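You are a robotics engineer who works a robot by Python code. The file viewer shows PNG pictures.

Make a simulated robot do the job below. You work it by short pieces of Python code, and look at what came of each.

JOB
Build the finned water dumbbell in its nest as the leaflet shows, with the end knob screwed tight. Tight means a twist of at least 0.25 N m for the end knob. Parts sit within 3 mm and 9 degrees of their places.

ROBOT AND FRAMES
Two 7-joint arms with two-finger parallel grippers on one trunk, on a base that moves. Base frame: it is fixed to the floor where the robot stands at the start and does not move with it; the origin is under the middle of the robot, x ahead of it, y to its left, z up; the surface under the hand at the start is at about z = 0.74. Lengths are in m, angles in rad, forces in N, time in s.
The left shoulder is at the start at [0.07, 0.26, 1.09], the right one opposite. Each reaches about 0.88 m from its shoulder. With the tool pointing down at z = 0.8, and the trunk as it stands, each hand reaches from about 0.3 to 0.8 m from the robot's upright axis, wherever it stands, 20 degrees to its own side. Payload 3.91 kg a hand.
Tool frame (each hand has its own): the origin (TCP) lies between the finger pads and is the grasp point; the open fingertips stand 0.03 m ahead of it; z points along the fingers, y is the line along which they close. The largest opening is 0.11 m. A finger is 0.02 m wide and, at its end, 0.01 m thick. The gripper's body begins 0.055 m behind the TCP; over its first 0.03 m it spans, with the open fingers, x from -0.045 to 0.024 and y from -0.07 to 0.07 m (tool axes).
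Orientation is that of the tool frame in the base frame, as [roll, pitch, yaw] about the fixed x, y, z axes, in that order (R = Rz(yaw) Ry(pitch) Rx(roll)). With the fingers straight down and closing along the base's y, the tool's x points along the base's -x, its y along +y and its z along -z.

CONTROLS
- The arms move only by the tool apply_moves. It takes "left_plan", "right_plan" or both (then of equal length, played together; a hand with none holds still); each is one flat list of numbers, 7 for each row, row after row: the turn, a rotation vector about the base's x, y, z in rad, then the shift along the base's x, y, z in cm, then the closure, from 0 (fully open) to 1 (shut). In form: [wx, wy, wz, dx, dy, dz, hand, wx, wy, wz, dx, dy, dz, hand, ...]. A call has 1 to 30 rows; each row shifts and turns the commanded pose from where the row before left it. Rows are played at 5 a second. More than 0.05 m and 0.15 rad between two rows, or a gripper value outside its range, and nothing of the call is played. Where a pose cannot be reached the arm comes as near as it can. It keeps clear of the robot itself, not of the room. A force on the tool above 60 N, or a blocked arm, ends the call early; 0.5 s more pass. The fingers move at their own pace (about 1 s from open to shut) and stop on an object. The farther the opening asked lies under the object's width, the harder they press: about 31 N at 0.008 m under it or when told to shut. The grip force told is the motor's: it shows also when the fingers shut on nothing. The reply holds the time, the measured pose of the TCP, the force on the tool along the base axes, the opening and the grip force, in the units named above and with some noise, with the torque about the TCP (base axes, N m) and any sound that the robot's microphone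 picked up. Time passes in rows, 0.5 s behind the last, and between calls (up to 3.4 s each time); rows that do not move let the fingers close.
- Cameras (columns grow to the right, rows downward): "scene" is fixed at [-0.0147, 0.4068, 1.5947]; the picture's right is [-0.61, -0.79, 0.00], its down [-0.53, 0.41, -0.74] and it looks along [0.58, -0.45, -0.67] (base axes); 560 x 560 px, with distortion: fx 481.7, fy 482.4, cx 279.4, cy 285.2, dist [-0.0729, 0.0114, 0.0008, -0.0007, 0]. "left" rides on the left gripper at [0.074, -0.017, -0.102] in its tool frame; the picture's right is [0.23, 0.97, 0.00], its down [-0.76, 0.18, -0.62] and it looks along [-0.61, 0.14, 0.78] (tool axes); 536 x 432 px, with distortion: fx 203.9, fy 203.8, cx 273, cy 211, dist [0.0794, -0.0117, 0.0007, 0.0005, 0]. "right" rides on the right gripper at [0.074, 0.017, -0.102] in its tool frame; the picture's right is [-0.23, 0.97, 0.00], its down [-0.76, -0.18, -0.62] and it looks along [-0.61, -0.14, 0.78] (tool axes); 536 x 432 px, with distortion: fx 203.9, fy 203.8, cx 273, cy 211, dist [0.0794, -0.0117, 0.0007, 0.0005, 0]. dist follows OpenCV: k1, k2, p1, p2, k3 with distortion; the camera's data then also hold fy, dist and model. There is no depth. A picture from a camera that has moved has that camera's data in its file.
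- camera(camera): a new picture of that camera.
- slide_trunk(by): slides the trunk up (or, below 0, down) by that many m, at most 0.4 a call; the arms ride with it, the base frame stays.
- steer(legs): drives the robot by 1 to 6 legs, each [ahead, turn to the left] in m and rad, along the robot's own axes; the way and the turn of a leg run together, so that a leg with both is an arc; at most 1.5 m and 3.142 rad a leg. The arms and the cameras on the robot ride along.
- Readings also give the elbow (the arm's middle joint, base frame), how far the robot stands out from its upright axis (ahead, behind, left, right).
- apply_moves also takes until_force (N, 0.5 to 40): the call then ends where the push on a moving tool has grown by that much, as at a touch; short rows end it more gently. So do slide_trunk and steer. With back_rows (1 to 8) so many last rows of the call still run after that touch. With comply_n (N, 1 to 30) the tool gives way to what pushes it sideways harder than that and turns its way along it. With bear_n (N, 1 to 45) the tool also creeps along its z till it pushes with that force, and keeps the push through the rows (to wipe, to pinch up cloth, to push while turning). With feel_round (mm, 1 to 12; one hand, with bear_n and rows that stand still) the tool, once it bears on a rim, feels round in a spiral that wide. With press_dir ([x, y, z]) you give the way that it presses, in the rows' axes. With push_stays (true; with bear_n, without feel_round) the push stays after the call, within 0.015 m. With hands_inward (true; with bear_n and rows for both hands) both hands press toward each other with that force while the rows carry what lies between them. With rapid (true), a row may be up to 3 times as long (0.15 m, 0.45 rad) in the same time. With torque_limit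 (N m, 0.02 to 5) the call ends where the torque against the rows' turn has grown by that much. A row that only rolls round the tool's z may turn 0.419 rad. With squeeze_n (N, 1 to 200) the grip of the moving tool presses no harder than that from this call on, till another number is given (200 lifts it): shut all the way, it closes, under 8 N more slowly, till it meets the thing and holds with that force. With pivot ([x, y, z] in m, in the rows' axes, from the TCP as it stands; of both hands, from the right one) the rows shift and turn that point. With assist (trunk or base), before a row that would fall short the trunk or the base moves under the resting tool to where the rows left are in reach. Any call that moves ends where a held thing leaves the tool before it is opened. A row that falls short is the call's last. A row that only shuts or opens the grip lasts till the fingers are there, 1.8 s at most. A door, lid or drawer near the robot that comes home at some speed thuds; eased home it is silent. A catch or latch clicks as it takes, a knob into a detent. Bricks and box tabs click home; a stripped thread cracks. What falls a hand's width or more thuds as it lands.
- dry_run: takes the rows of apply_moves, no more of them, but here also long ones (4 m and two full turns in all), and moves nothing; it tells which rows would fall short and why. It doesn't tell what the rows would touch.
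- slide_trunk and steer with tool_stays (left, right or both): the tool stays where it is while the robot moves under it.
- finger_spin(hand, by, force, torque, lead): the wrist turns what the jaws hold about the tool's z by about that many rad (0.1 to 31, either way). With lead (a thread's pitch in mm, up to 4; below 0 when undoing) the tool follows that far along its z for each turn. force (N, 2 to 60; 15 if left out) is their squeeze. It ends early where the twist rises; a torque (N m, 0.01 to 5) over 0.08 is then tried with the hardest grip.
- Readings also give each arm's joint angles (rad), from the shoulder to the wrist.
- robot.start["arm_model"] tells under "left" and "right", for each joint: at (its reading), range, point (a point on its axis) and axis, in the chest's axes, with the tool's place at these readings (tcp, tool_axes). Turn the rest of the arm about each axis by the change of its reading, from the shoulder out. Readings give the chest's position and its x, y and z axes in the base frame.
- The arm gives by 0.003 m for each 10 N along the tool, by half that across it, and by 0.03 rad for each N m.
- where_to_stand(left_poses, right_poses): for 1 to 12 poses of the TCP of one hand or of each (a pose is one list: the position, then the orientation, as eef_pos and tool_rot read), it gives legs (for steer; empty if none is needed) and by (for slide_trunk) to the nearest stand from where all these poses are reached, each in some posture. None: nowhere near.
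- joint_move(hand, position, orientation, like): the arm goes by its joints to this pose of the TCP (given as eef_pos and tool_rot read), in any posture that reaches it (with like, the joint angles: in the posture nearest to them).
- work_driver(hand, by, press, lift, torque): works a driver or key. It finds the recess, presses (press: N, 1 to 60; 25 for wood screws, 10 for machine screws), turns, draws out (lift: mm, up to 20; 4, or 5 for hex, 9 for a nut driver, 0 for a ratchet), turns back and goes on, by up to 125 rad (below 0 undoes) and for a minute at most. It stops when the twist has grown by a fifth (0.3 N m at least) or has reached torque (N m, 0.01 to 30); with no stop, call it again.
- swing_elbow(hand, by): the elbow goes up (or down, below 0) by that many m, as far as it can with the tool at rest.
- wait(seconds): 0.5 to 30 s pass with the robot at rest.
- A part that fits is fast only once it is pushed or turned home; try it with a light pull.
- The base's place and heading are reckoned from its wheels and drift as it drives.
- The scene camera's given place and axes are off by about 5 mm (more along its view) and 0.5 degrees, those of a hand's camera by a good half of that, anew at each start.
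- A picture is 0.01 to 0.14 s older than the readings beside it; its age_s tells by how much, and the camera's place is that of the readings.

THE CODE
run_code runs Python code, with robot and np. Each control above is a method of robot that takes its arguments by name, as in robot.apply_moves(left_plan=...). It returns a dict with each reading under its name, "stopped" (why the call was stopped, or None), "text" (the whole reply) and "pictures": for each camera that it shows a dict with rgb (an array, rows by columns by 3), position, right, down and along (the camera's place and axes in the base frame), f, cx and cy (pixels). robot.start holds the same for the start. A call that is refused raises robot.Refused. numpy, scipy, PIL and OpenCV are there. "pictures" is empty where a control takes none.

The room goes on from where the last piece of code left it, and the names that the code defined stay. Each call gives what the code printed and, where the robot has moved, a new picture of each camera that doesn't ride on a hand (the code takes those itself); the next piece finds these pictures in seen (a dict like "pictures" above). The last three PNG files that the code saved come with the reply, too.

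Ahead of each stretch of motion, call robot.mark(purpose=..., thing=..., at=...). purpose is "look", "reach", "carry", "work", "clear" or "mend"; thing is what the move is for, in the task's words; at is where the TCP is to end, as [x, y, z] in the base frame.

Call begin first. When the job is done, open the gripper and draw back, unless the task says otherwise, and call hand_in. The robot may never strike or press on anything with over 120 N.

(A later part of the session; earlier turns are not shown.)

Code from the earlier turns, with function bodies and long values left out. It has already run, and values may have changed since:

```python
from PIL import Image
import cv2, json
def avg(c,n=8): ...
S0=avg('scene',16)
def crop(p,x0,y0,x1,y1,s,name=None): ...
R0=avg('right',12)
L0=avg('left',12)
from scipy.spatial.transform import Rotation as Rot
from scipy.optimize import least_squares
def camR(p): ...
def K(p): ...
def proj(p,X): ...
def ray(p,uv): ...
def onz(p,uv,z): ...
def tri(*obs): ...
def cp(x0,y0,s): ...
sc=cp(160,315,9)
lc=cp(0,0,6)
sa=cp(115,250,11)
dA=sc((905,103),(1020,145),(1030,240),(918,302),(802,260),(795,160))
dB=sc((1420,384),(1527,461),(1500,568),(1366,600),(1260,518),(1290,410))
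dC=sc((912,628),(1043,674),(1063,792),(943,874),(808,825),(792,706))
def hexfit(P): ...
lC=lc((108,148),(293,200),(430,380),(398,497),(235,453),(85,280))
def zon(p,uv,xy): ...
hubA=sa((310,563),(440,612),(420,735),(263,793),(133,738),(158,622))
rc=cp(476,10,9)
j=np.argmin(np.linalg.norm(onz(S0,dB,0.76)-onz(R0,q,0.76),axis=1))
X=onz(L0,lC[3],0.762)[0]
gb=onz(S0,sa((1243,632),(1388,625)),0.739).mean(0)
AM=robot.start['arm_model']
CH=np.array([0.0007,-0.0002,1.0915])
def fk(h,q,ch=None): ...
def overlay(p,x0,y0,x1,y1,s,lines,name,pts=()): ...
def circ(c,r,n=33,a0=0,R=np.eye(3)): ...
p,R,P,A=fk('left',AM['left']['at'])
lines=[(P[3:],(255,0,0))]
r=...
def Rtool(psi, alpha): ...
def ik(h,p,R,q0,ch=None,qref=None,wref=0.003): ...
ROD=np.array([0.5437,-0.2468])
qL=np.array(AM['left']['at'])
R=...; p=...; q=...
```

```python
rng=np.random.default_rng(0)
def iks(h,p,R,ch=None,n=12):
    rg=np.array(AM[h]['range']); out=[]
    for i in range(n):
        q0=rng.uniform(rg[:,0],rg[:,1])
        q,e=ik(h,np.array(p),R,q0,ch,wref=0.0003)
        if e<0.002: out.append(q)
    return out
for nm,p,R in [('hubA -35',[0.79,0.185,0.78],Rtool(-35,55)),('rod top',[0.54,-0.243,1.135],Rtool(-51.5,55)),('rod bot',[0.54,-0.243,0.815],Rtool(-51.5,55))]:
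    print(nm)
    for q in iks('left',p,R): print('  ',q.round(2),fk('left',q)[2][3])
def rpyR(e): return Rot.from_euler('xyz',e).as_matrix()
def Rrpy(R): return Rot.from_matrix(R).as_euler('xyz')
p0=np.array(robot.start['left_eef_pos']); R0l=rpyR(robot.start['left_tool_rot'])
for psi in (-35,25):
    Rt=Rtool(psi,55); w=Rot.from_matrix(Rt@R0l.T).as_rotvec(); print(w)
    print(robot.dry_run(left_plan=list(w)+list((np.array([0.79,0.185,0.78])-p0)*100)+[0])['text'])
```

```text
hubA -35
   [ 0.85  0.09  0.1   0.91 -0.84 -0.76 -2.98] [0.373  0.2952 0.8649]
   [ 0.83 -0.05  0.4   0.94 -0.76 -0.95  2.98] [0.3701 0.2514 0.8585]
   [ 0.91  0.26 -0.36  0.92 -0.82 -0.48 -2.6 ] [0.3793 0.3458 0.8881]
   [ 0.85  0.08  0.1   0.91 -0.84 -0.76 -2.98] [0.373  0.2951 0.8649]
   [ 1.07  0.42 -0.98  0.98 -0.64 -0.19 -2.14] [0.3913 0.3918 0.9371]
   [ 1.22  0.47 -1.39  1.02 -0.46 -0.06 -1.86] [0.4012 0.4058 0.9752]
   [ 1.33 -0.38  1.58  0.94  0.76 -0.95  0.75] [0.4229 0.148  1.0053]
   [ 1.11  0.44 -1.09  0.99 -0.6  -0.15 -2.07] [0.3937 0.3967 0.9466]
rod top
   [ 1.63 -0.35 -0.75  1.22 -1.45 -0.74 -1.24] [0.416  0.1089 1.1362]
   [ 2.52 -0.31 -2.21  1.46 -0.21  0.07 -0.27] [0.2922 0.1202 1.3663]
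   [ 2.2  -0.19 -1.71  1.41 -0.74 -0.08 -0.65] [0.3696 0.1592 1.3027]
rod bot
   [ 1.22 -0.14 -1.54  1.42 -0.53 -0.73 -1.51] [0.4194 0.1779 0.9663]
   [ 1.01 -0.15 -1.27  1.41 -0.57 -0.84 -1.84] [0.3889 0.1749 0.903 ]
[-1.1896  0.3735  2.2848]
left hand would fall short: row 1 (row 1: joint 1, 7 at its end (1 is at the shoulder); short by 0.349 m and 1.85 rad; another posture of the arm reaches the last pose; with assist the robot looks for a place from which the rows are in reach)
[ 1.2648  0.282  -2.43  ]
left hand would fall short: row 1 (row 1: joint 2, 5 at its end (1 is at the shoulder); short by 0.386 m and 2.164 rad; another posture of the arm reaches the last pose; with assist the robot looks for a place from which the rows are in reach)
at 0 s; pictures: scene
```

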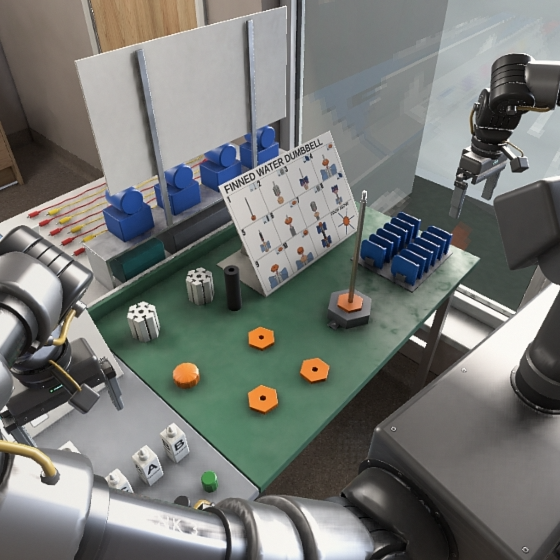

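```python
_M={}
for h in AM:
    m=AM[h]; A=np.array(m['axis']); A/=np.linalg.norm(A,axis=1)[:,None]
    Ks=np.array([[[0,-a[2],a[1]],[a[2],0,-a[0]],[-a[1],a[0],0]] for a in A])
    _M[h]=dict(A=A,P=np.array(m['point']),K=Ks,K2=Ks@Ks,at=np.array(m['at']),tcp=np.array(m['tcp']),T=np.array(m['tool_axes']).T,rg=np.array(m['range']))
def fkb(h,Q,ch):
    m=_M[h]; Q=np.atleast_2d(Q); n=len(Q); R=np.tile(np.eye(3),(n,1,1)); t=np.zeros((n,3)); P=np.zeros((n,7,3)); A=np.zeros((n,7,3))
    for i in range(7):
        P[:,i]=R@m['P'][i]+t; A[:,i]=R@m['A'][i]
        d=Q[:,i]-m['at'][i]
        Ri=np.eye(3)+np.sin(d)[:,None,None]*m['K'][i]+(1-np.cos(d))[:,None,None]*m['K2'][i]
        t=np.einsum('nij,nj->ni',R,m['P'][i]-Ri@m['P'][i])+t; R=R@Ri
    return R@m['tcp']+t+ch,R@m['T'],P+ch,A
def ikb(h,p,R,Q,ch,it=60,mg=0.03):
    rg=_M[h]['rg']; Q=np.atleast_2d(np.array(Q,float)).copy()
    for k in range(it):
        pp,RR,P,A=fkb(h,Q,ch)
        e=np.c_[p-pp,0.3*Rot.from_matrix(R@RR.transpose(0,2,1)).as_rotvec()]
        J=np.concatenate([np.cross(A,pp[:,None]-P),0.3*A],2).transpose(0,2,1)
        for _ in range(2):
            dq=np.einsum('nji,nj->ni',J,np.linalg.solve(J@J.transpose(0,2,1)+1e-4*np.eye(6),e[...,None])[...,0])
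            blk=((Q<=rg[:,0]+mg+1e-6)&(dq<0))|((Q>=rg[:,1]-mg-1e-6)&(dq>0))
            J=J*(~blk)[:,None,:]
        s=np.minimum(1,0.4/np.maximum(np.abs(dq).max(1),1e-9))
        Q=np.clip(Q+dq*s[:,None],rg[:,0]+mg,rg[:,1]-mg)
    pp,RR,P,A=fkb(h,Q,ch)
    e=np.linalg.norm(np.c_[p-pp,0.3*Rot.from_matrix(R@RR.transpose(0,2,1)).as_rotvec()],axis=1)
    return Q,e
def margin(h,Q):
    rg=_M[h]['rg']; return np.minimum(Q-rg[:,0],rg[:,1]-Q).min(-1)
def allik(h,p,R,ch,n=200):
    rg=_M[h]['rg']; Q,e=ikb(h,np.array(p),R,rng.uniform(rg[:,0],rg[:,1],(n,7)),ch)
    return Q[e<5e-4]
def d2(a): return np.array([np.cos(np.radians(a)),np.sin(np.radians(a))])
def best(h,p,R,ch):
    Q=allik(h,p,R,ch); out=''
    for nm,sel in (('nat',Q[:,0]>0.2),('flip',Q[:,0]<=0.2)):
        if sel.any():
            q=Q[sel][np.argmax(margin(h,Q[sel]))]; out+=f' {nm} m={margin(h,q):.2f} {q.round(2)}'
    return out
poses={'rack n0':(np.r_[np.array([0.5095,-0.450])+0.055*d2(9.3),0.815],Rtool(9.3,0)),
 'rack n5':(np.r_[np.array([0.540,-0.633])+0.055*d2(9.3),0.815],Rtool(9.3,0)),
 'rack f0':(np.r_[np.array([0.6094,-0.4346])+0.025*d2(9.3),0.815],Rtool(9.3,0)),
 'rack f5':(np.r_[np.array([0.6415,-0.617])+0.025*d2(9.3),0.815],Rtool(9.3,0))}
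for a in (38.5,98.5,158.5,-141.5,-81.5,-21.5):
    poses[f'lo {a}']=(np.r_[ROD+0.077*d2(a),0.86],Rtool(a,0))
for a in (38.5,98.5,158.5,-141.5,-81.5,-21.5):
    poses[f'hi {a}']=(np.r_[ROD+0.047*d2(a),1.14],Rtool(a,0))
for dz in (0,0.1,0.2):
    print('trunk',dz)
    for k,(p,R) in poses.items(): print('  ',k,best('right',p,R,CH+[0,0,dz]))
```

```text
trunk 0
   rack n0  nat m=0.35 [ 1.88 -0.05  2.22  1.49  0.97  0.36 -0.03] flip m=0.06 [-1.08  2.5   0.45  1.52 -0.77  0.43 -0.9 ]
   rack n5  nat m=0.25 [ 1.25  0.49  0.03  0.33  1.22 -1.7   1.29]
   rack f0  nat m=0.36 [1.78 0.02 2.2  1.06 1.1  0.48 0.28]
   rack f5 
   lo 38.5  nat m=0.34 [ 1.94  0.28 -2.23  1.43 -1.07  0.43 -1.1 ]
   lo 98.5  nat m=0.36 [ 2.01  0.31 -2.21  1.77 -1.01  0.32 -1.87]
   lo 158.5  nat m=0.18 [ 2.15  0.4  -2.39  2.06 -0.84  0.23 -2.81]
   lo -141.5  nat m=0.33 [ 2.04  0.67 -2.2   2.   -1.13  0.2   2.16] flip m=0.07 [-1.08  2.49  0.9   2.01 -1.09  0.21  2.17]
   lo -81.5  nat m=0.33 [ 2.    0.61 -2.23  1.67 -1.13  0.31  0.86]
   lo -21.5  nat m=0.30 [ 1.91  0.42 -2.19  1.36 -1.17  0.4  -0.26]
   hi 38.5  nat m=0.12 [ 2.45  0.12 -2.44  1.19 -1.34  1.05 -1.46]
   hi 98.5  nat m=0.20 [ 2.55  0.2  -2.37  1.47 -1.2   1.   -2.23]
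   hi 158.5  nat m=0.04 [ 2.7  -0.37  2.53  1.66  1.12  0.97 -2.2 ]
   hi -141.5  nat m=0.16 [ 2.63  0.37 -2.41  1.61 -1.25  0.94  1.87]
   hi -81.5  nat m=0.13 [ 2.54 -0.21  2.43  1.4   1.22  1.01  2.04]
   hi -21.5  nat m=0.07 [ 2.44 -0.16  2.5   1.14  1.38  1.06  1.29]
trunk 0.1
   rack n0  nat m=0.41 [ 1.62  0.76 -2.14  1.33 -1.06  0.16 -1.14]
   rack n5  nat m=0.42 [ 1.03  0.45  0.28  0.46  0.79 -1.54  1.66]
   rack f0  nat m=0.39 [1.56 0.05 2.18 0.88 1.07 0.36 0.38]
   rack f5 
   lo 38.5  nat m=0.34 [ 1.68  0.3  -2.09  1.32 -1.12  0.22 -1.2 ]
   lo 98.5  nat m=0.40 [ 1.76  0.31 -2.17  1.68 -1.02  0.12 -1.94]
   lo 158.5  nat m=0.13 [ 1.89  0.39 -2.39  1.98 -0.83  0.03 -2.87]
   lo -141.5  nat m=0.38 [ 1.77  0.67 -2.15  1.91 -1.09 -0.01  2.1 ]
   lo -81.5  nat m=0.35 [ 1.72  0.63 -2.12  1.58 -1.11  0.12  0.8 ]
   lo -21.5  nat m=0.37 [ 1.72  0.4  -2.19  1.29 -1.06  0.28 -0.28]
   hi 38.5  nat m=0.26 [ 2.31  0.28 -2.28  1.45 -1.2   0.75 -1.19]
   hi 98.5  nat m=0.25 [ 2.41  0.3  -2.31  1.68 -1.04  0.74 -2.01]
   hi 158.5  nat m=0.05 [ 2.56  0.33 -2.49  1.88 -0.84  0.74 -2.95]
   hi -141.5  nat m=0.20 [ 2.48  0.48 -2.37  1.82 -1.1   0.69  2.09]
   hi -81.5  nat m=0.23 [ 2.38  0.46 -2.34  1.6  -1.21  0.7   0.84]
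   hi -21.5  nat m=0.22 [ 2.3   0.34 -2.32  1.41 -1.25  0.74 -0.27]
trunk 0.2
   rack n0  nat m=0.49 [ 1.37  0.68 -2.07  1.09 -0.94  0.13 -1.24]
   rack n5 
   rack f0  nat m=0.53 [ 0.84  0.13  0.22  0.64  0.77 -1.45  1.97]
   rack f5 
   lo 38.5  nat m=0.44 [ 1.49  0.24 -2.13  1.14 -1.01  0.15 -1.28]
   lo 98.5  nat m=0.43 [ 1.49  0.3  -2.08  1.49 -1.04 -0.04 -2.09]
   lo 158.5  nat m=0.05 [ 1.7   0.31 -2.51  1.81 -0.66 -0.07 -2.93]
   lo -141.5  nat m=0.46 [ 1.5   0.64 -2.11  1.74 -1.   -0.14  1.97]
   lo -81.5  nat m=0.46 [ 1.5   0.58 -2.1   1.41 -1.    0.02  0.7 ]
   lo -21.5  nat m=0.42 [ 1.49  0.36 -2.15  1.09 -0.99  0.19 -0.38]
   hi 38.5  nat m=0.31 [ 2.11  0.35 -2.2   1.55 -1.16  0.51 -1.09]
   hi 98.5  nat m=0.37 [ 2.17  0.37 -2.19  1.76 -1.09  0.47 -1.96]
   hi 158.5  nat m=0.10 [ 2.33  0.39 -2.42  1.96 -0.86  0.47 -2.91]
   hi -141.5  nat m=0.30 [ 2.21  0.58 -2.2   1.91 -1.17  0.41  2.14] flip m=0.06 [-1.07  2.5   1.18  1.88 -1.37  0.35  2.1 ]
   hi -81.5  nat m=0.29 [ 2.17  0.54 -2.24  1.7  -1.18  0.46  0.93]
   hi -21.5  nat m=0.28 [ 2.14  0.41 -2.28  1.53 -1.13  0.53 -0.14]
at 0 s; pictures: none, as the robot has not moved
```

```python
def Rz(a): return Rot.from_euler('z',a).as_matrix()
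def bestq(h,p,R,base,dz,sel=None,n=80):
    B=Rz(base[2]); pl=B.T@(np.array(p)-[base[0],base[1],0]); Q=allik(h,pl,B.T@R,CH+[0,0,dz],n)
    Q=Q[(Q[:,0]>0.2)&(Q[:,2]<0)]
    if not len(Q): return None
    return Q[np.argmax(margin(h,Q))]
LP={'hubA':([0.79,0.185,0.78],Rtool(-35,55)),'hubA25':([0.79,0.185,0.78],Rtool(25,55)),'rodtop':([0.54,-0.243,1.135],Rtool(-51.5,55)),'rodbot':([0.54,-0.243,0.815],Rtool(-51.5,55)),
 'hubB':([0.815,0.016,0.78],Rtool(-40.5,55)),'grip':([0.733,-0.03,0.80],Rtool(-30,55)),'gtop':([0.54,-0.243,1.16],Rtool(-51.5,55)),
 'dA':([0.589,-0.011,0.767],Rtool(-32.6,55)),'dB':([0.4455,-0.0437,0.767],Rtool(-52.7,55)),'dC':([0.4506,0.0855,0.767],Rtool(-29.6,55)),
 'knob':([0.608,0.176,0.773],Rtool(0,0)),'knobrod':([0.5437,-0.2468,1.12],Rtool(-51.5,0))}
RP={k:poses[k] for k in ['rack n0','rack n5','rack f0','rack f5','lo 38.5','lo 158.5','lo -141.5','hi 38.5','hi 158.5','hi -21.5']}
RP['knob']=([0.608,0.176,0.773],Rtool(30,0))
for base in [(0,0,0),(0.06,0,0),(0.1,0,0),(0.08,-0.005,-0.12),(0.06,0.005,0.15)]:
  for dz in (0,0.08):
    print(base,dz)
    for h,PP in (('left',LP),('right',RP)):
        s=''
        for k,(p,R) in PP.items():
            q=bestq(h,p,R,base,dz); s+=f'{k}:'+('--' if q is None else f'{margin(h,q):.2f}')+' '
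        print('   ',s)
```

```text
(0, 0, 0) 0
    hubA:0.88 hubA25:0.61 rodtop:0.22 rodbot:0.27 hubB:0.44 grip:0.57 gtop:0.22 dA:0.73 dB:0.43 dC:0.20 knob:0.37 knobrod:-- 
    rack n0:0.31 rack n5:0.22 rack f0:0.29 rack f5:-- lo 38.5:0.28 lo 158.5:0.19 lo -141.5:0.32 hi 38.5:0.03 hi 158.5:0.03 hi -21.5:0.06 knob:-- 
(0, 0, 0) 0.08
    hubA:0.78 hubA25:0.53 rodtop:0.22 rodbot:0.26 hubB:-- grip:0.52 gtop:0.22 dA:0.75 dB:0.58 dC:0.41 knob:0.36 knobrod:-- 
    rack n0:0.39 rack n5:0.03 rack f0:0.37 rack f5:-- lo 38.5:0.23 lo 158.5:0.11 lo -141.5:0.37 hi 38.5:0.25 hi 158.5:0.03 hi -21.5:0.21 knob:-- 
(0.06, 0, 0) 0
    hubA:0.89 hubA25:0.61 rodtop:0.22 rodbot:0.27 hubB:0.65 grip:0.65 gtop:0.22 dA:0.54 dB:0.27 dC:0.06 knob:0.31 knobrod:-- 
    rack n0:0.21 rack n5:0.19 rack f0:0.27 rack f5:0.20 lo 38.5:0.35 lo 158.5:0.22 lo -141.5:0.27 hi 38.5:0.14 hi 158.5:0.04 hi -21.5:0.08 knob:-- 
(0.06, 0, 0) 0.08
    hubA:0.96 hubA25:0.68 rodtop:0.20 rodbot:0.28 hubB:0.56 grip:0.62 gtop:0.20 dA:0.71 dB:0.45 dC:0.13 knob:0.44 knobrod:-- 
    rack n0:0.35 rack n5:0.36 rack f0:0.39 rack f5:-- lo 38.5:0.34 lo 158.5:0.20 lo -141.5:0.34 hi 38.5:0.28 hi 158.5:0.13 hi -21.5:0.18 knob:-- 
(0.1, 0, 0) 0
    hubA:0.96 hubA25:0.51 rodtop:0.20 rodbot:0.25 hubB:0.73 grip:0.68 gtop:0.21 dA:0.43 dB:0.18 dC:-- knob:0.37 knobrod:-- 
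    rack n0:0.28 rack n5:0.19 rack f0:0.21 rack f5:0.24 lo 38.5:0.21 lo 158.5:0.08 lo -141.5:0.12 hi 38.5:0.06 hi 158.5:0.10 hi -21.5:0.15 knob:-- 
(0.1, 0, 0) 0.08
    hubA:1.04 hubA25:0.70 rodtop:0.17 rodbot:0.29 hubB:0.67 grip:0.67 gtop:0.18 dA:0.61 dB:0.39 dC:0.21 knob:0.29 knobrod:-- 
    rack n0:0.30 rack n5:0.35 rack f0:0.33 rack f5:0.23 lo 38.5:0.41 lo 158.5:0.15 lo -141.5:0.19 hi 38.5:0.29 hi 158.5:0.24 hi -21.5:0.27 knob:-- 
(0.08, -0.005, -0.12) 0
    hubA:0.92 hubA25:0.48 rodtop:0.33 rodbot:0.37 hubB:0.89 grip:0.80 gtop:0.33 dA:0.38 dB:0.13 dC:-- knob:0.39 knobrod:-- 
    rack n0:0.33 rack n5:0.27 rack f0:0.27 rack f5:0.27 lo 38.5:0.41 lo 158.5:0.28 lo -141.5:0.31 hi 38.5:0.27 hi 158.5:0.10 hi -21.5:0.22 knob:-- 
(0.08, -0.005, -0.12) 0.08
    hubA:1.07 hubA25:0.68 rodtop:0.30 rodbot:0.42 hubB:0.80 grip:0.82 gtop:0.31 dA:0.57 dB:0.34 dC:0.18 knob:0.43 knobrod:-- 
    rack n0:0.32 rack n5:0.35 rack f0:0.35 rack f5:-- lo 38.5:0.42 lo 158.5:0.20 lo -141.5:0.28 hi 38.5:0.34 hi 158.5:0.14 hi -21.5:0.30 knob:-- 
(0.06, 0.005, 0.15) 0
    hubA:0.78 hubA25:0.49 rodtop:0.06 rodbot:0.10 hubB:0.36 grip:0.43 gtop:0.07 dA:0.60 dB:0.39 dC:0.17 knob:0.18 knobrod:-- 
    rack n0:0.20 rack n5:0.18 rack f0:0.15 rack f5:0.12 lo 38.5:0.25 lo 158.5:0.08 lo -141.5:0.11 hi 38.5:0.16 hi 158.5:0.03 hi -21.5:0.09 knob:-- 
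(0.06, 0.005, 0.15) 0.08
    hubA:0.70 hubA25:0.44 rodtop:0.05 rodbot:0.12 hubB:0.19 grip:0.40 gtop:0.05 dA:0.61 dB:0.55 dC:0.38 knob:0.42 knobrod:-- 
    rack n0:0.34 rack n5:0.31 rack f0:0.29 rack f5:0.26 lo 38.5:0.38 lo 158.5:0.15 lo -141.5:0.21 hi 38.5:0.24 hi 158.5:0.18 hi -21.5:0.19 knob:--
at 0 s; pictures: none, as the robot has not moved
```

```python
print('floor line',onz(R0,np.array([[372,0],[410,100],[455,195]])/2,0.0))
print('floor line scene',onz(S0,np.array([[1160,1085],[1250,1140],[1300,1165]])/3,0.0))
for z in (0.4,0.5,0.6,0.7):
    print(z,'frame R',onz(R0,np.array([[237,195],[385,375]])/2,z)[:,:2].ravel(),'frame S',onz(S0,np.array([[1378,855],[1520,945]])/3,z)[:,:2].ravel())
print('corner of frame',tri((R0,np.array([237,195])/2),(S0,np.array([1520,945])/3)))
# leaflet top corners: assume same lateral line as bottom corners
b0=onz(S0,np.array([800,888])/3-.33,0.739)[0]; b1=onz(S0,np.array([1088,684])/3-.33,0.739)[0]
e=(b1-b0)/np.linalg.norm(b1-b0)
for uv,b in (([657,558],b0),([990,393],b1)):
    d=ray(S0,np.array(uv)/3-.33)[0]; t=np.dot(b-S0['position'],e)/np.dot(d,e); print('leaflet top',S0['position']+t*d)
print('shelf', onz(S0,np.array([[345,865],[700,655]])/3,0.78))
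# joint-space paths
def showpath(h,q0,q1):
    Q=np.linspace(q0,q1,9); pp,RR,P,A=fkb(h,Q,CH)
    for i in range(9): print('  tcp',pp[i].round(2),'z',RR[i][:,2].round(2),'elbow',P[i,3].round(2),'wrist',P[i,4].round(2))
pre=np.array([0.7925,0.182,0.785])-0.12*Rtool(-35,55)[:,2]+[0,0,0.06]
Q=allik('left',pre,Rtool(-35,55),CH); Q=Q[(Q[:,0]>0.2)&(Q[:,2]<0)]; Q=Q[np.argsort(Q[:,2])]
print(pre,Q[::max(1,len(Q)//8)].round(2))
q1=Q[np.argmin(abs(Q[:,2]+1.5))]; showpath('left',AM['left']['at'],q1); qLpre=q1
preR=np.r_[np.array([0.5095,-0.450])+0.055*d2(9.3),0.98]
Q=allik('right',preR,Rtool(9.3,0),CH); Q=Q[(Q[:,0]>0.2)&(Q[:,2]<0)]; Q=Q[np.argsort(Q[:,2])]
print(preR,Q[::max(1,len(Q)//8)].round(2))
q1=Q[np.argmax(margin('right',Q))]; showpath('right',AM['right']['at'],q1); qRpre=q1
```

```text
floor line [[ 0.1702 -0.7534  0.    ]
 [ 0.3163 -0.748   0.    ]
 [ 0.5016 -0.72    0.    ]]
floor line scene [[ 0.7136 -0.7334  0.    ]
 [ 0.5718 -0.7598  0.    ]
 [ 0.5025 -0.7809 -0.    ]]
0.4 frame R [ 0.3805 -0.9621  0.735  -0.8982] frame S [ 0.6097 -0.9304  0.4088 -0.9343]
0.5 frame R [ 0.3765 -0.8944  0.684  -0.8391] frame S [ 0.5574 -0.8185  0.3734 -0.8221]
0.6 frame R [ 0.3726 -0.8268  0.633  -0.7799] frame S [ 0.5052 -0.7066  0.3379 -0.7098]
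0.7 frame R [ 0.3686 -0.7592  0.582  -0.7207] frame S [ 0.4529 -0.5946  0.3025 -0.5976]
corner of frame (array([ 0.3941, -0.9426,  0.4077]), [0.0184, 0.0184])
leaflet top [ 0.8683 -0.0977  0.9997]
leaflet top [ 0.9265 -0.509   1.0031]
shelf [[ 0.9366  0.1895  0.78  ]
 [ 1.0084 -0.217   0.78  ]]
[0.712  0.2384 0.9138] [[ 2.01  0.61 -2.54  1.61  0.03 -0.07 -1.12]
 [ 1.95  0.67 -2.4   1.61 -0.07 -0.07 -1.18]
 [ 1.79  0.76 -2.06  1.61 -0.3  -0.09 -1.33]
 [ 1.64  0.8  -1.78  1.6  -0.46 -0.12 -1.43]
 [ 1.32  0.79 -1.22  1.57 -0.76 -0.22 -1.63]
 [ 1.12  0.7  -0.82  1.53 -0.98 -0.33 -1.78]
 [ 1.07  0.66 -0.69  1.52 -1.06 -0.38 -1.83]
 [ 1.04  0.64 -0.63  1.51 -1.09 -0.41 -1.85]
 [ 0.98  0.56 -0.46  1.49 -1.2  -0.48 -1.92]]
  tcp [0.44 0.4  1.04] z [ 0.  0. -1.] elbow [0.21 0.51 1.34] wrist [0.4  0.38 1.29]
  tcp [0.44 0.49 1.04] z [ 0.2  -0.1  -0.97] elbow [0.14 0.56 1.31] wrist [0.36 0.48 1.29]
  tcp [0.44 0.55 1.01] z [ 0.37 -0.18 -0.91] elbow [0.09 0.6  1.25] wrist [0.32 0.56 1.25]
  tcp [0.45 0.57 0.96] z [ 0.5  -0.26 -0.83] elbow [0.08 0.63 1.18] wrist [0.31 0.61 1.18]
  tcp [0.49 0.55 0.91] z [ 0.58 -0.34 -0.74] elbow [0.1  0.64 1.1 ] wrist [0.33 0.62 1.11]
  tcp [0.55 0.5  0.87] z [ 0.62 -0.41 -0.67] elbow [0.15 0.63 1.05] wrist [0.38 0.6  1.05]
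  tcp [0.61 0.41 0.86] z [ 0.63 -0.47 -0.62] elbow [0.22 0.6  1.02] wrist [0.44 0.54 1.03]
  tcp [0.67 0.32 0.88] z [ 0.64 -0.49 -0.59] elbow [0.29 0.56 1.03] wrist [0.5  0.46 1.03]
  tcp [0.71 0.24 0.91] z [ 0.67 -0.47 -0.57] elbow [0.35 0.51 1.08] wrist [0.54 0.37 1.07]
[ 0.5638 -0.4411  0.98  ] [[ 2.31  0.64 -2.54  1.45 -1.19  0.62 -1.09]
 [ 2.31  0.65 -2.52  1.44 -1.2   0.62 -1.1 ]
 [ 2.3   0.65 -2.51  1.44 -1.21  0.61 -1.1 ]
 [ 2.3   0.66 -2.49  1.44 -1.23  0.61 -1.11]
 [ 2.27  0.67 -2.43  1.42 -1.29  0.58 -1.14]
 [ 2.25  0.69 -2.38  1.41 -1.33  0.55 -1.15]
 [ 2.23  0.7  -2.32  1.4  -1.38  0.53 -1.17]
 [ 2.2   0.71 -2.26  1.38 -1.42  0.5  -1.19]
 [ 2.19  0.72 -2.24  1.38 -1.44  0.49 -1.2 ]]
  tcp [ 0.43 -0.47  1.05] z [ 0. -0. -1.] elbow [ 0.18 -0.53  1.34] wrist [ 0.39 -0.43  1.3 ]
  tcp [ 0.38 -0.56  1.03] z [ 0.1   0.15 -0.98] elbow [ 0.1  -0.58  1.29] wrist [ 0.33 -0.55  1.29]
  tcp [ 0.35 -0.59  0.97] z [ 0.17  0.33 -0.93] elbow [ 0.06 -0.62  1.21] wrist [ 0.29 -0.63  1.22]
  tcp [ 0.36 -0.57  0.9 ] z [ 0.19  0.51 -0.84] elbow [ 0.07 -0.64  1.13] wrist [ 0.3  -0.66  1.13]
  tcp [ 0.4  -0.51  0.85] z [ 0.12  0.63 -0.77] elbow [ 0.12 -0.64  1.08] wrist [ 0.36 -0.63  1.07]
  tcp [ 0.44 -0.45  0.83] z [ 0.    0.65 -0.76] elbow [ 0.2  -0.62  1.06] wrist [ 0.43 -0.58  1.05]
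  tcp [ 0.49 -0.4   0.84] z [-0.09  0.55 -0.83] elbow [ 0.27 -0.58  1.1 ] wrist [ 0.49 -0.51  1.08]
  tcp [ 0.53 -0.4   0.89] z [-0.1   0.32 -0.94] elbow [ 0.32 -0.54  1.17] wrist [ 0.53 -0.45  1.14]
  tcp [ 0.56 -0.44  0.98] z [-0. -0. -1.] elbow [ 0.32 -0.48  1.27] wrist [ 0.54 -0.41  1.24]
at 0 s; pictures: none, as the robot has not moved
```

```python
im=R0['rgb'].astype(float); R0g=dict(R0); R0g['rgb']=(255*(im/255)**0.7).astype(np.uint8)
S0g=dict(S0); S0g['rgb']=(255*(S0['rgb']/255)**0.7).astype(np.uint8)
u=np.r_[d2(9.8),0]
def wl(y,z): return np.array([np.array([0.5,y,z])+t*u for t in np.linspace(-0.45,0.4,12)])
lines=[(wl(-0.78,0),(255,0,0)),(wl(-0.85,0),(0,255,0))]
overlay(R0g,0,0,280,270,5,lines,'a.png')
overlay(S0g,390,230,560,410,7,lines,'b.png')
```

```text
at 0 s; pictures: a.png, b.png
```

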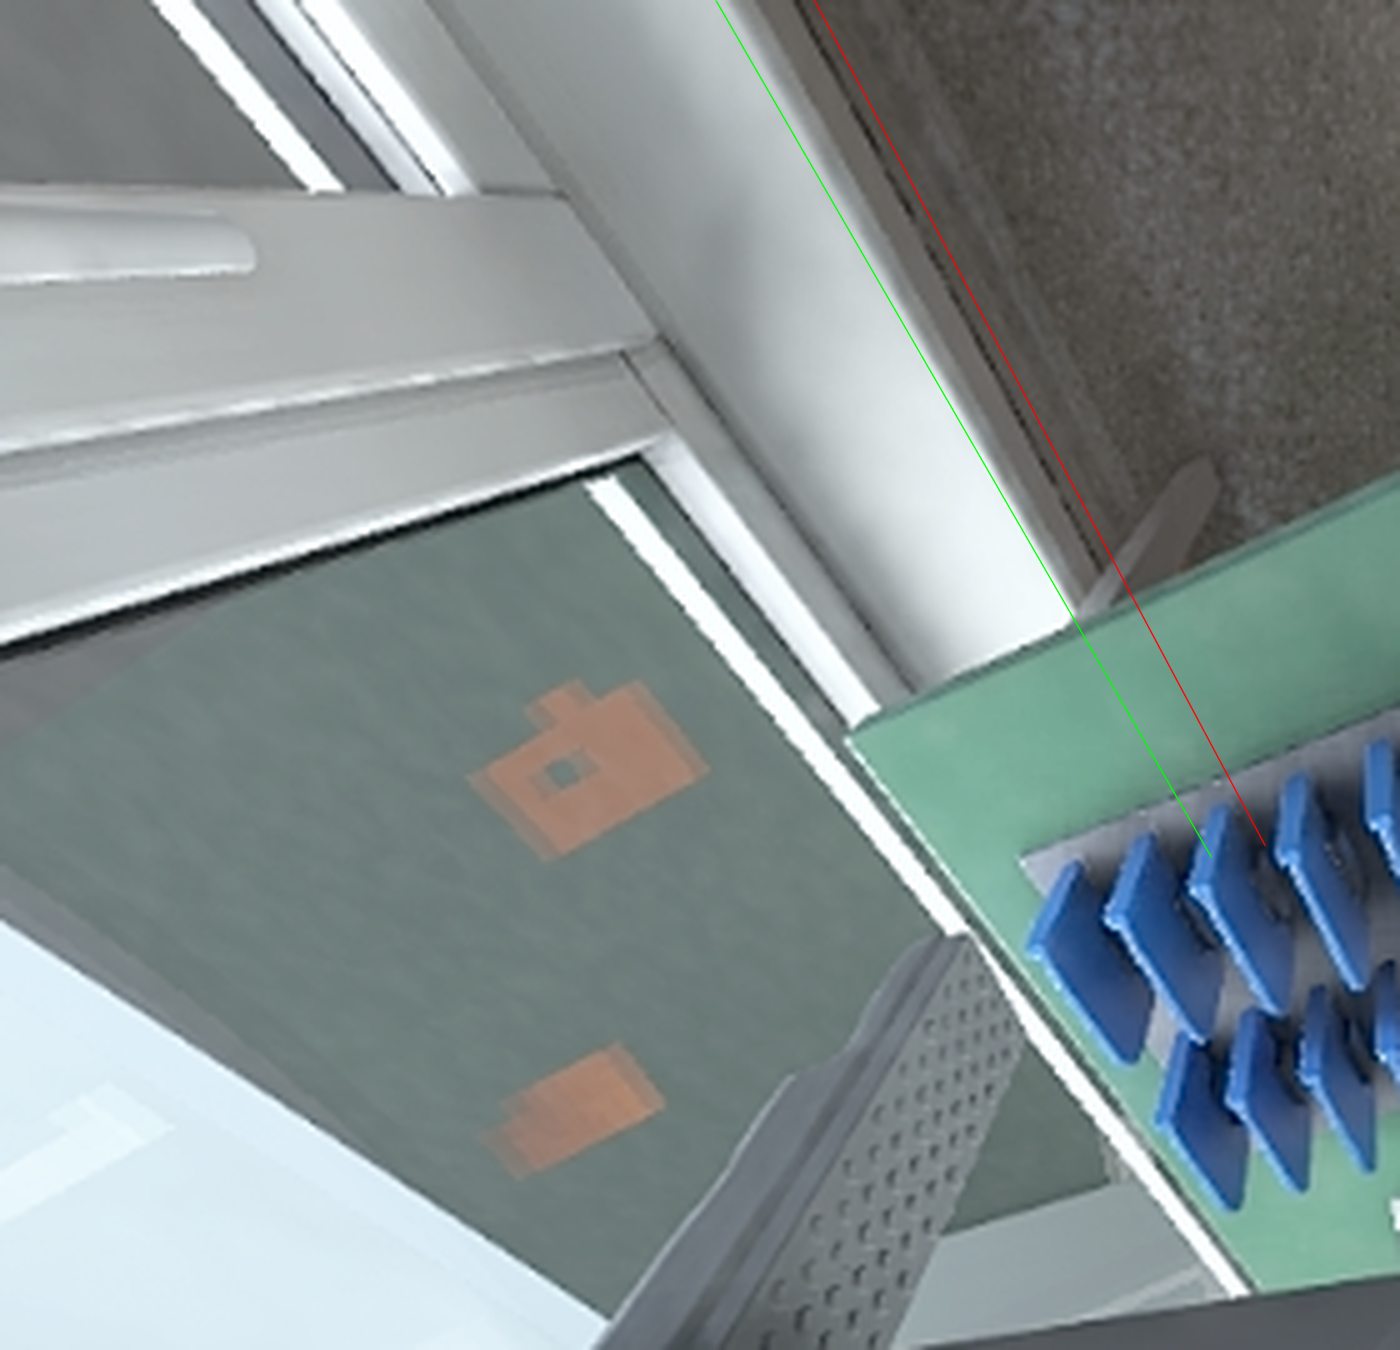

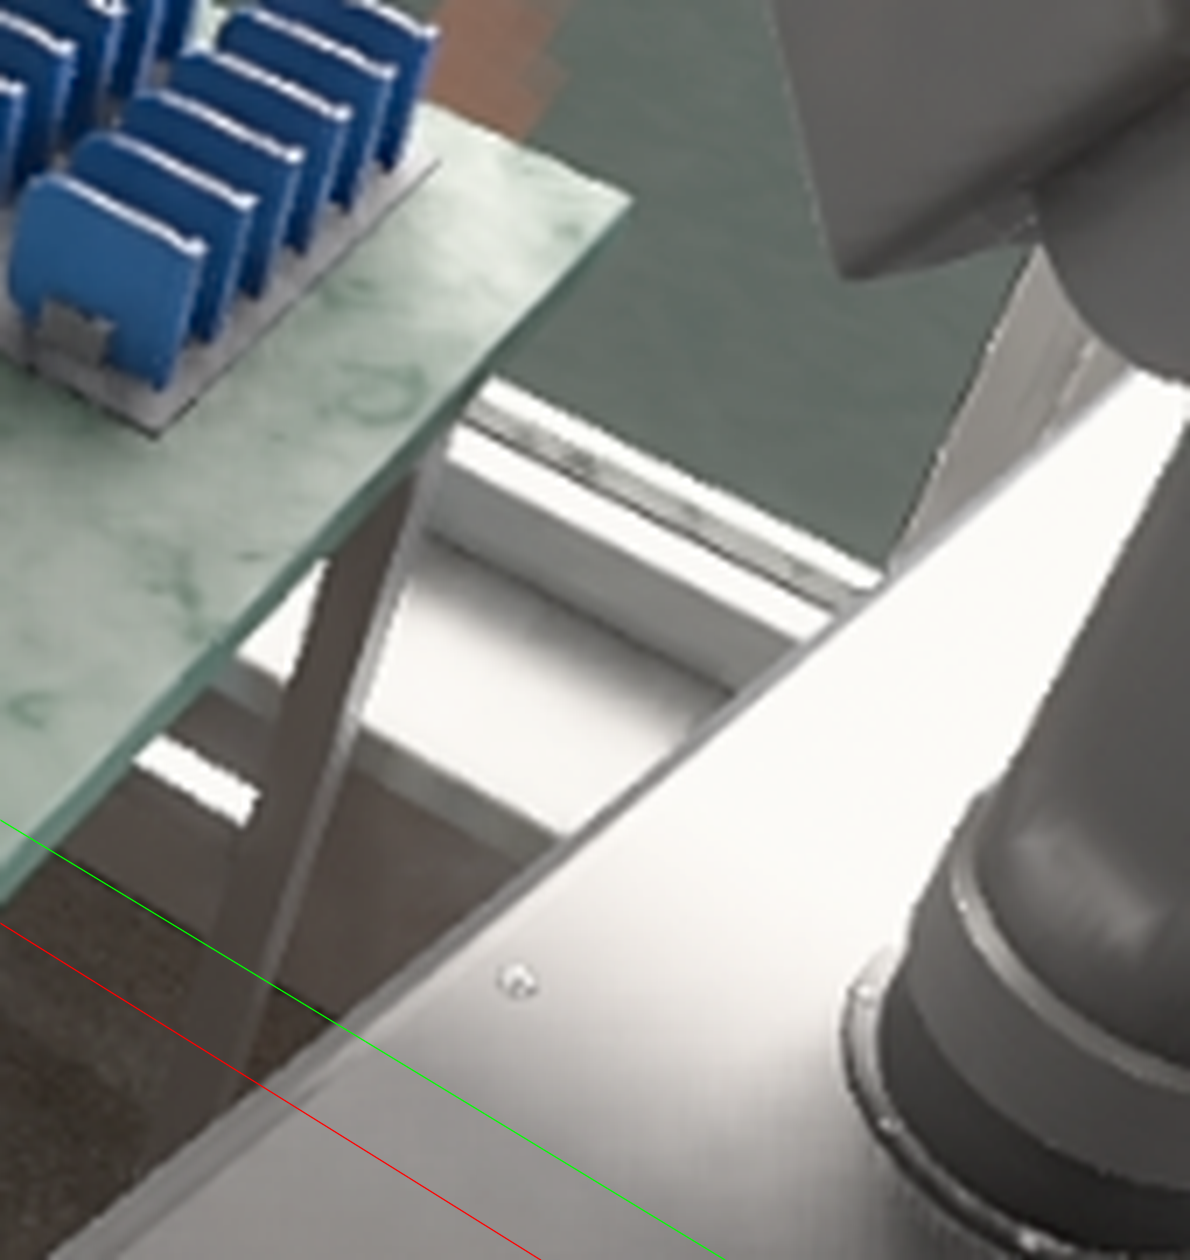

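```python
LOG=[]; FR={}
def rd(r,h):
    return f"{h}: pos {np.array(r[h+'_eef_pos'])} rot {np.array(r[h+'_tool_rot'])} F {r[h+'_contact_force']} T {r[h+'_torque']} w {r[h+'_width']} g {r[h+'_finger_force']} q {r[h+'_joint angles']}"
Q=allik('left',pre,Rtool(-35,55),CH); Q=Q[(Q[:,0]>0.2)&(Q[:,2]<0)]
q1=Q[np.argmin(abs(Q[:,2]+1.8))]
robot.mark(purpose='reach',thing='first hub',at=[0.7925,0.182,0.785])
r=robot.joint_move(hand='left',position=list(pre),orientation=list(Rrpy(Rtool(-35,55))),like=list(q1))
LOG.append(r); print(r['text'])
FR['S0']=S0; FR['R0']=R0; FR['L0']=L0
FR['L1']=avg('left',6); print({k:v for k,v in FR['L1'].items() if k[:3]!='rgb'})
crop(FR['L1'],0,0,536,432,3,'a.png')
```

```text
clock: 5.2
left_eef_pos: [0.7113, 0.2384, 0.9129]
left_tool_rot: [-3.14, -0.962, -0.613]
left_contact_force: [0.0, 0.4, 0.6]
left_torque: [-0.04, 0.02, 0.02]
left_width: 0.1099
left_finger_force: 0.0
left_joint angles: [1.684, 0.796, -1.857, 1.599, -0.417, -0.11, -1.403]
left_elbow: [0.3541, 0.5091, 1.1135]
right_eef_pos: [0.4237, -0.4702, 1.0501]
right_tool_rot: [-3.141, -0.001, 3.14]
right_contact_force: [0.3, -0.1, -0.5]
right_torque: [0.01, 0.07, 0.02]
right_width: 0.11
right_finger_force: 0.1
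right_joint angles: [-0.321, 2.33, 0.394, 1.894, -1.272, 0.658, 2.274]
right_elbow: [0.1813, -0.5237, 1.3402]
trunk travel left (down, up): [-0.6, 0.34]
robot x, y, heading: [-0.0009, -0.0028, 0.003]
stands out: [0.774, 0.284, 0.588, 0.61]
chest position: [0.0006, -0.0001, 1.0915]
chest axes: [[1.0, 0.0, 0.0], [0.0, 1.0, -0.0001], [0.0, 0.0001, 1.0]]
{'position': array([0.6881, 0.2768, 1.033 ]), 'right': array([-0.4535, -0.8716,  0.1862]), 'down': array([-0.8769,  0.3991, -0.2676]), 'along': array([ 0.1589, -0.2846, -0.9454]), 'f': 203.9, 'cx': 273.0, 'cy': 211.0, 'fy': 203.8, 'dist': array([ 0.0794, -0.0117,  0.0007,  0.0005,  0.    ]), 'model': 'radial', 'age_s': 0.052}
at 5 s; pictures: scene, a.png
```

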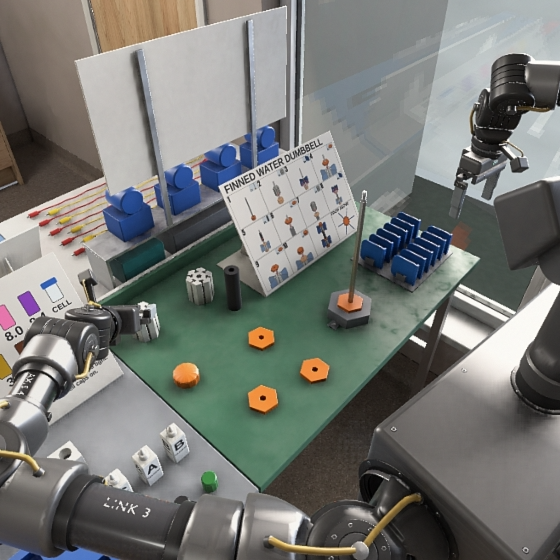

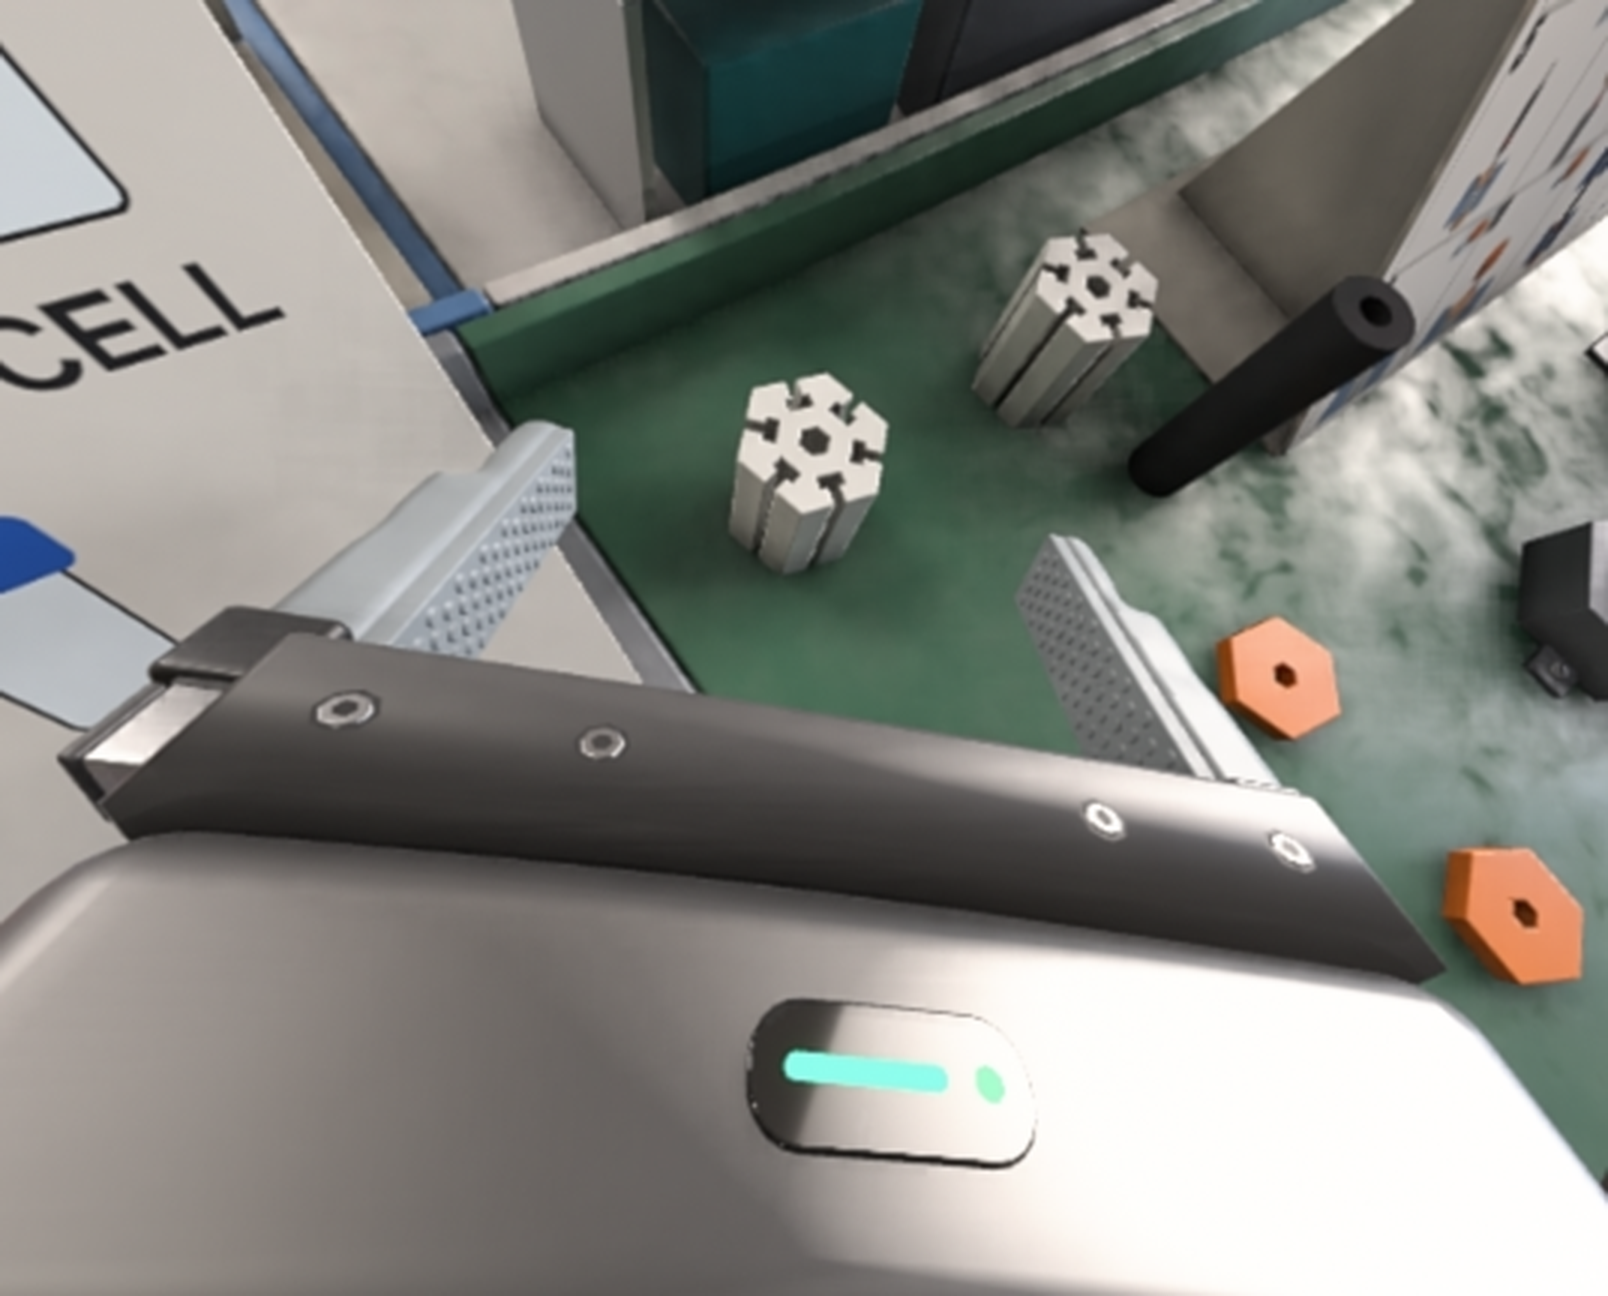

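```python
FR['S1']=S1=avg('scene',8); L1=FR['L1']
crop(S1,0,230,200,440,7,'a.png')
crop(L1,230,65,400,200,9,'b.png')
b0=onz(S1,(123,374.5),0.74)[0]; b1=onz(S1,(35,437),0.74)[0]; print(b0,b1)
e=(b1-b0)/np.linalg.norm(b1-b0); d=ray(S1,(53,252))[0]; t=np.dot(b0-S1['position'],e)/np.dot(d,e); print('top',S1['position']+t*d)
```

```text
[0.7078 0.2814 0.74  ] [0.6717 0.4899 0.74  ]
top [0.8479 0.3057 1.0086]
at 5 s; pictures: a.png, b.png
```

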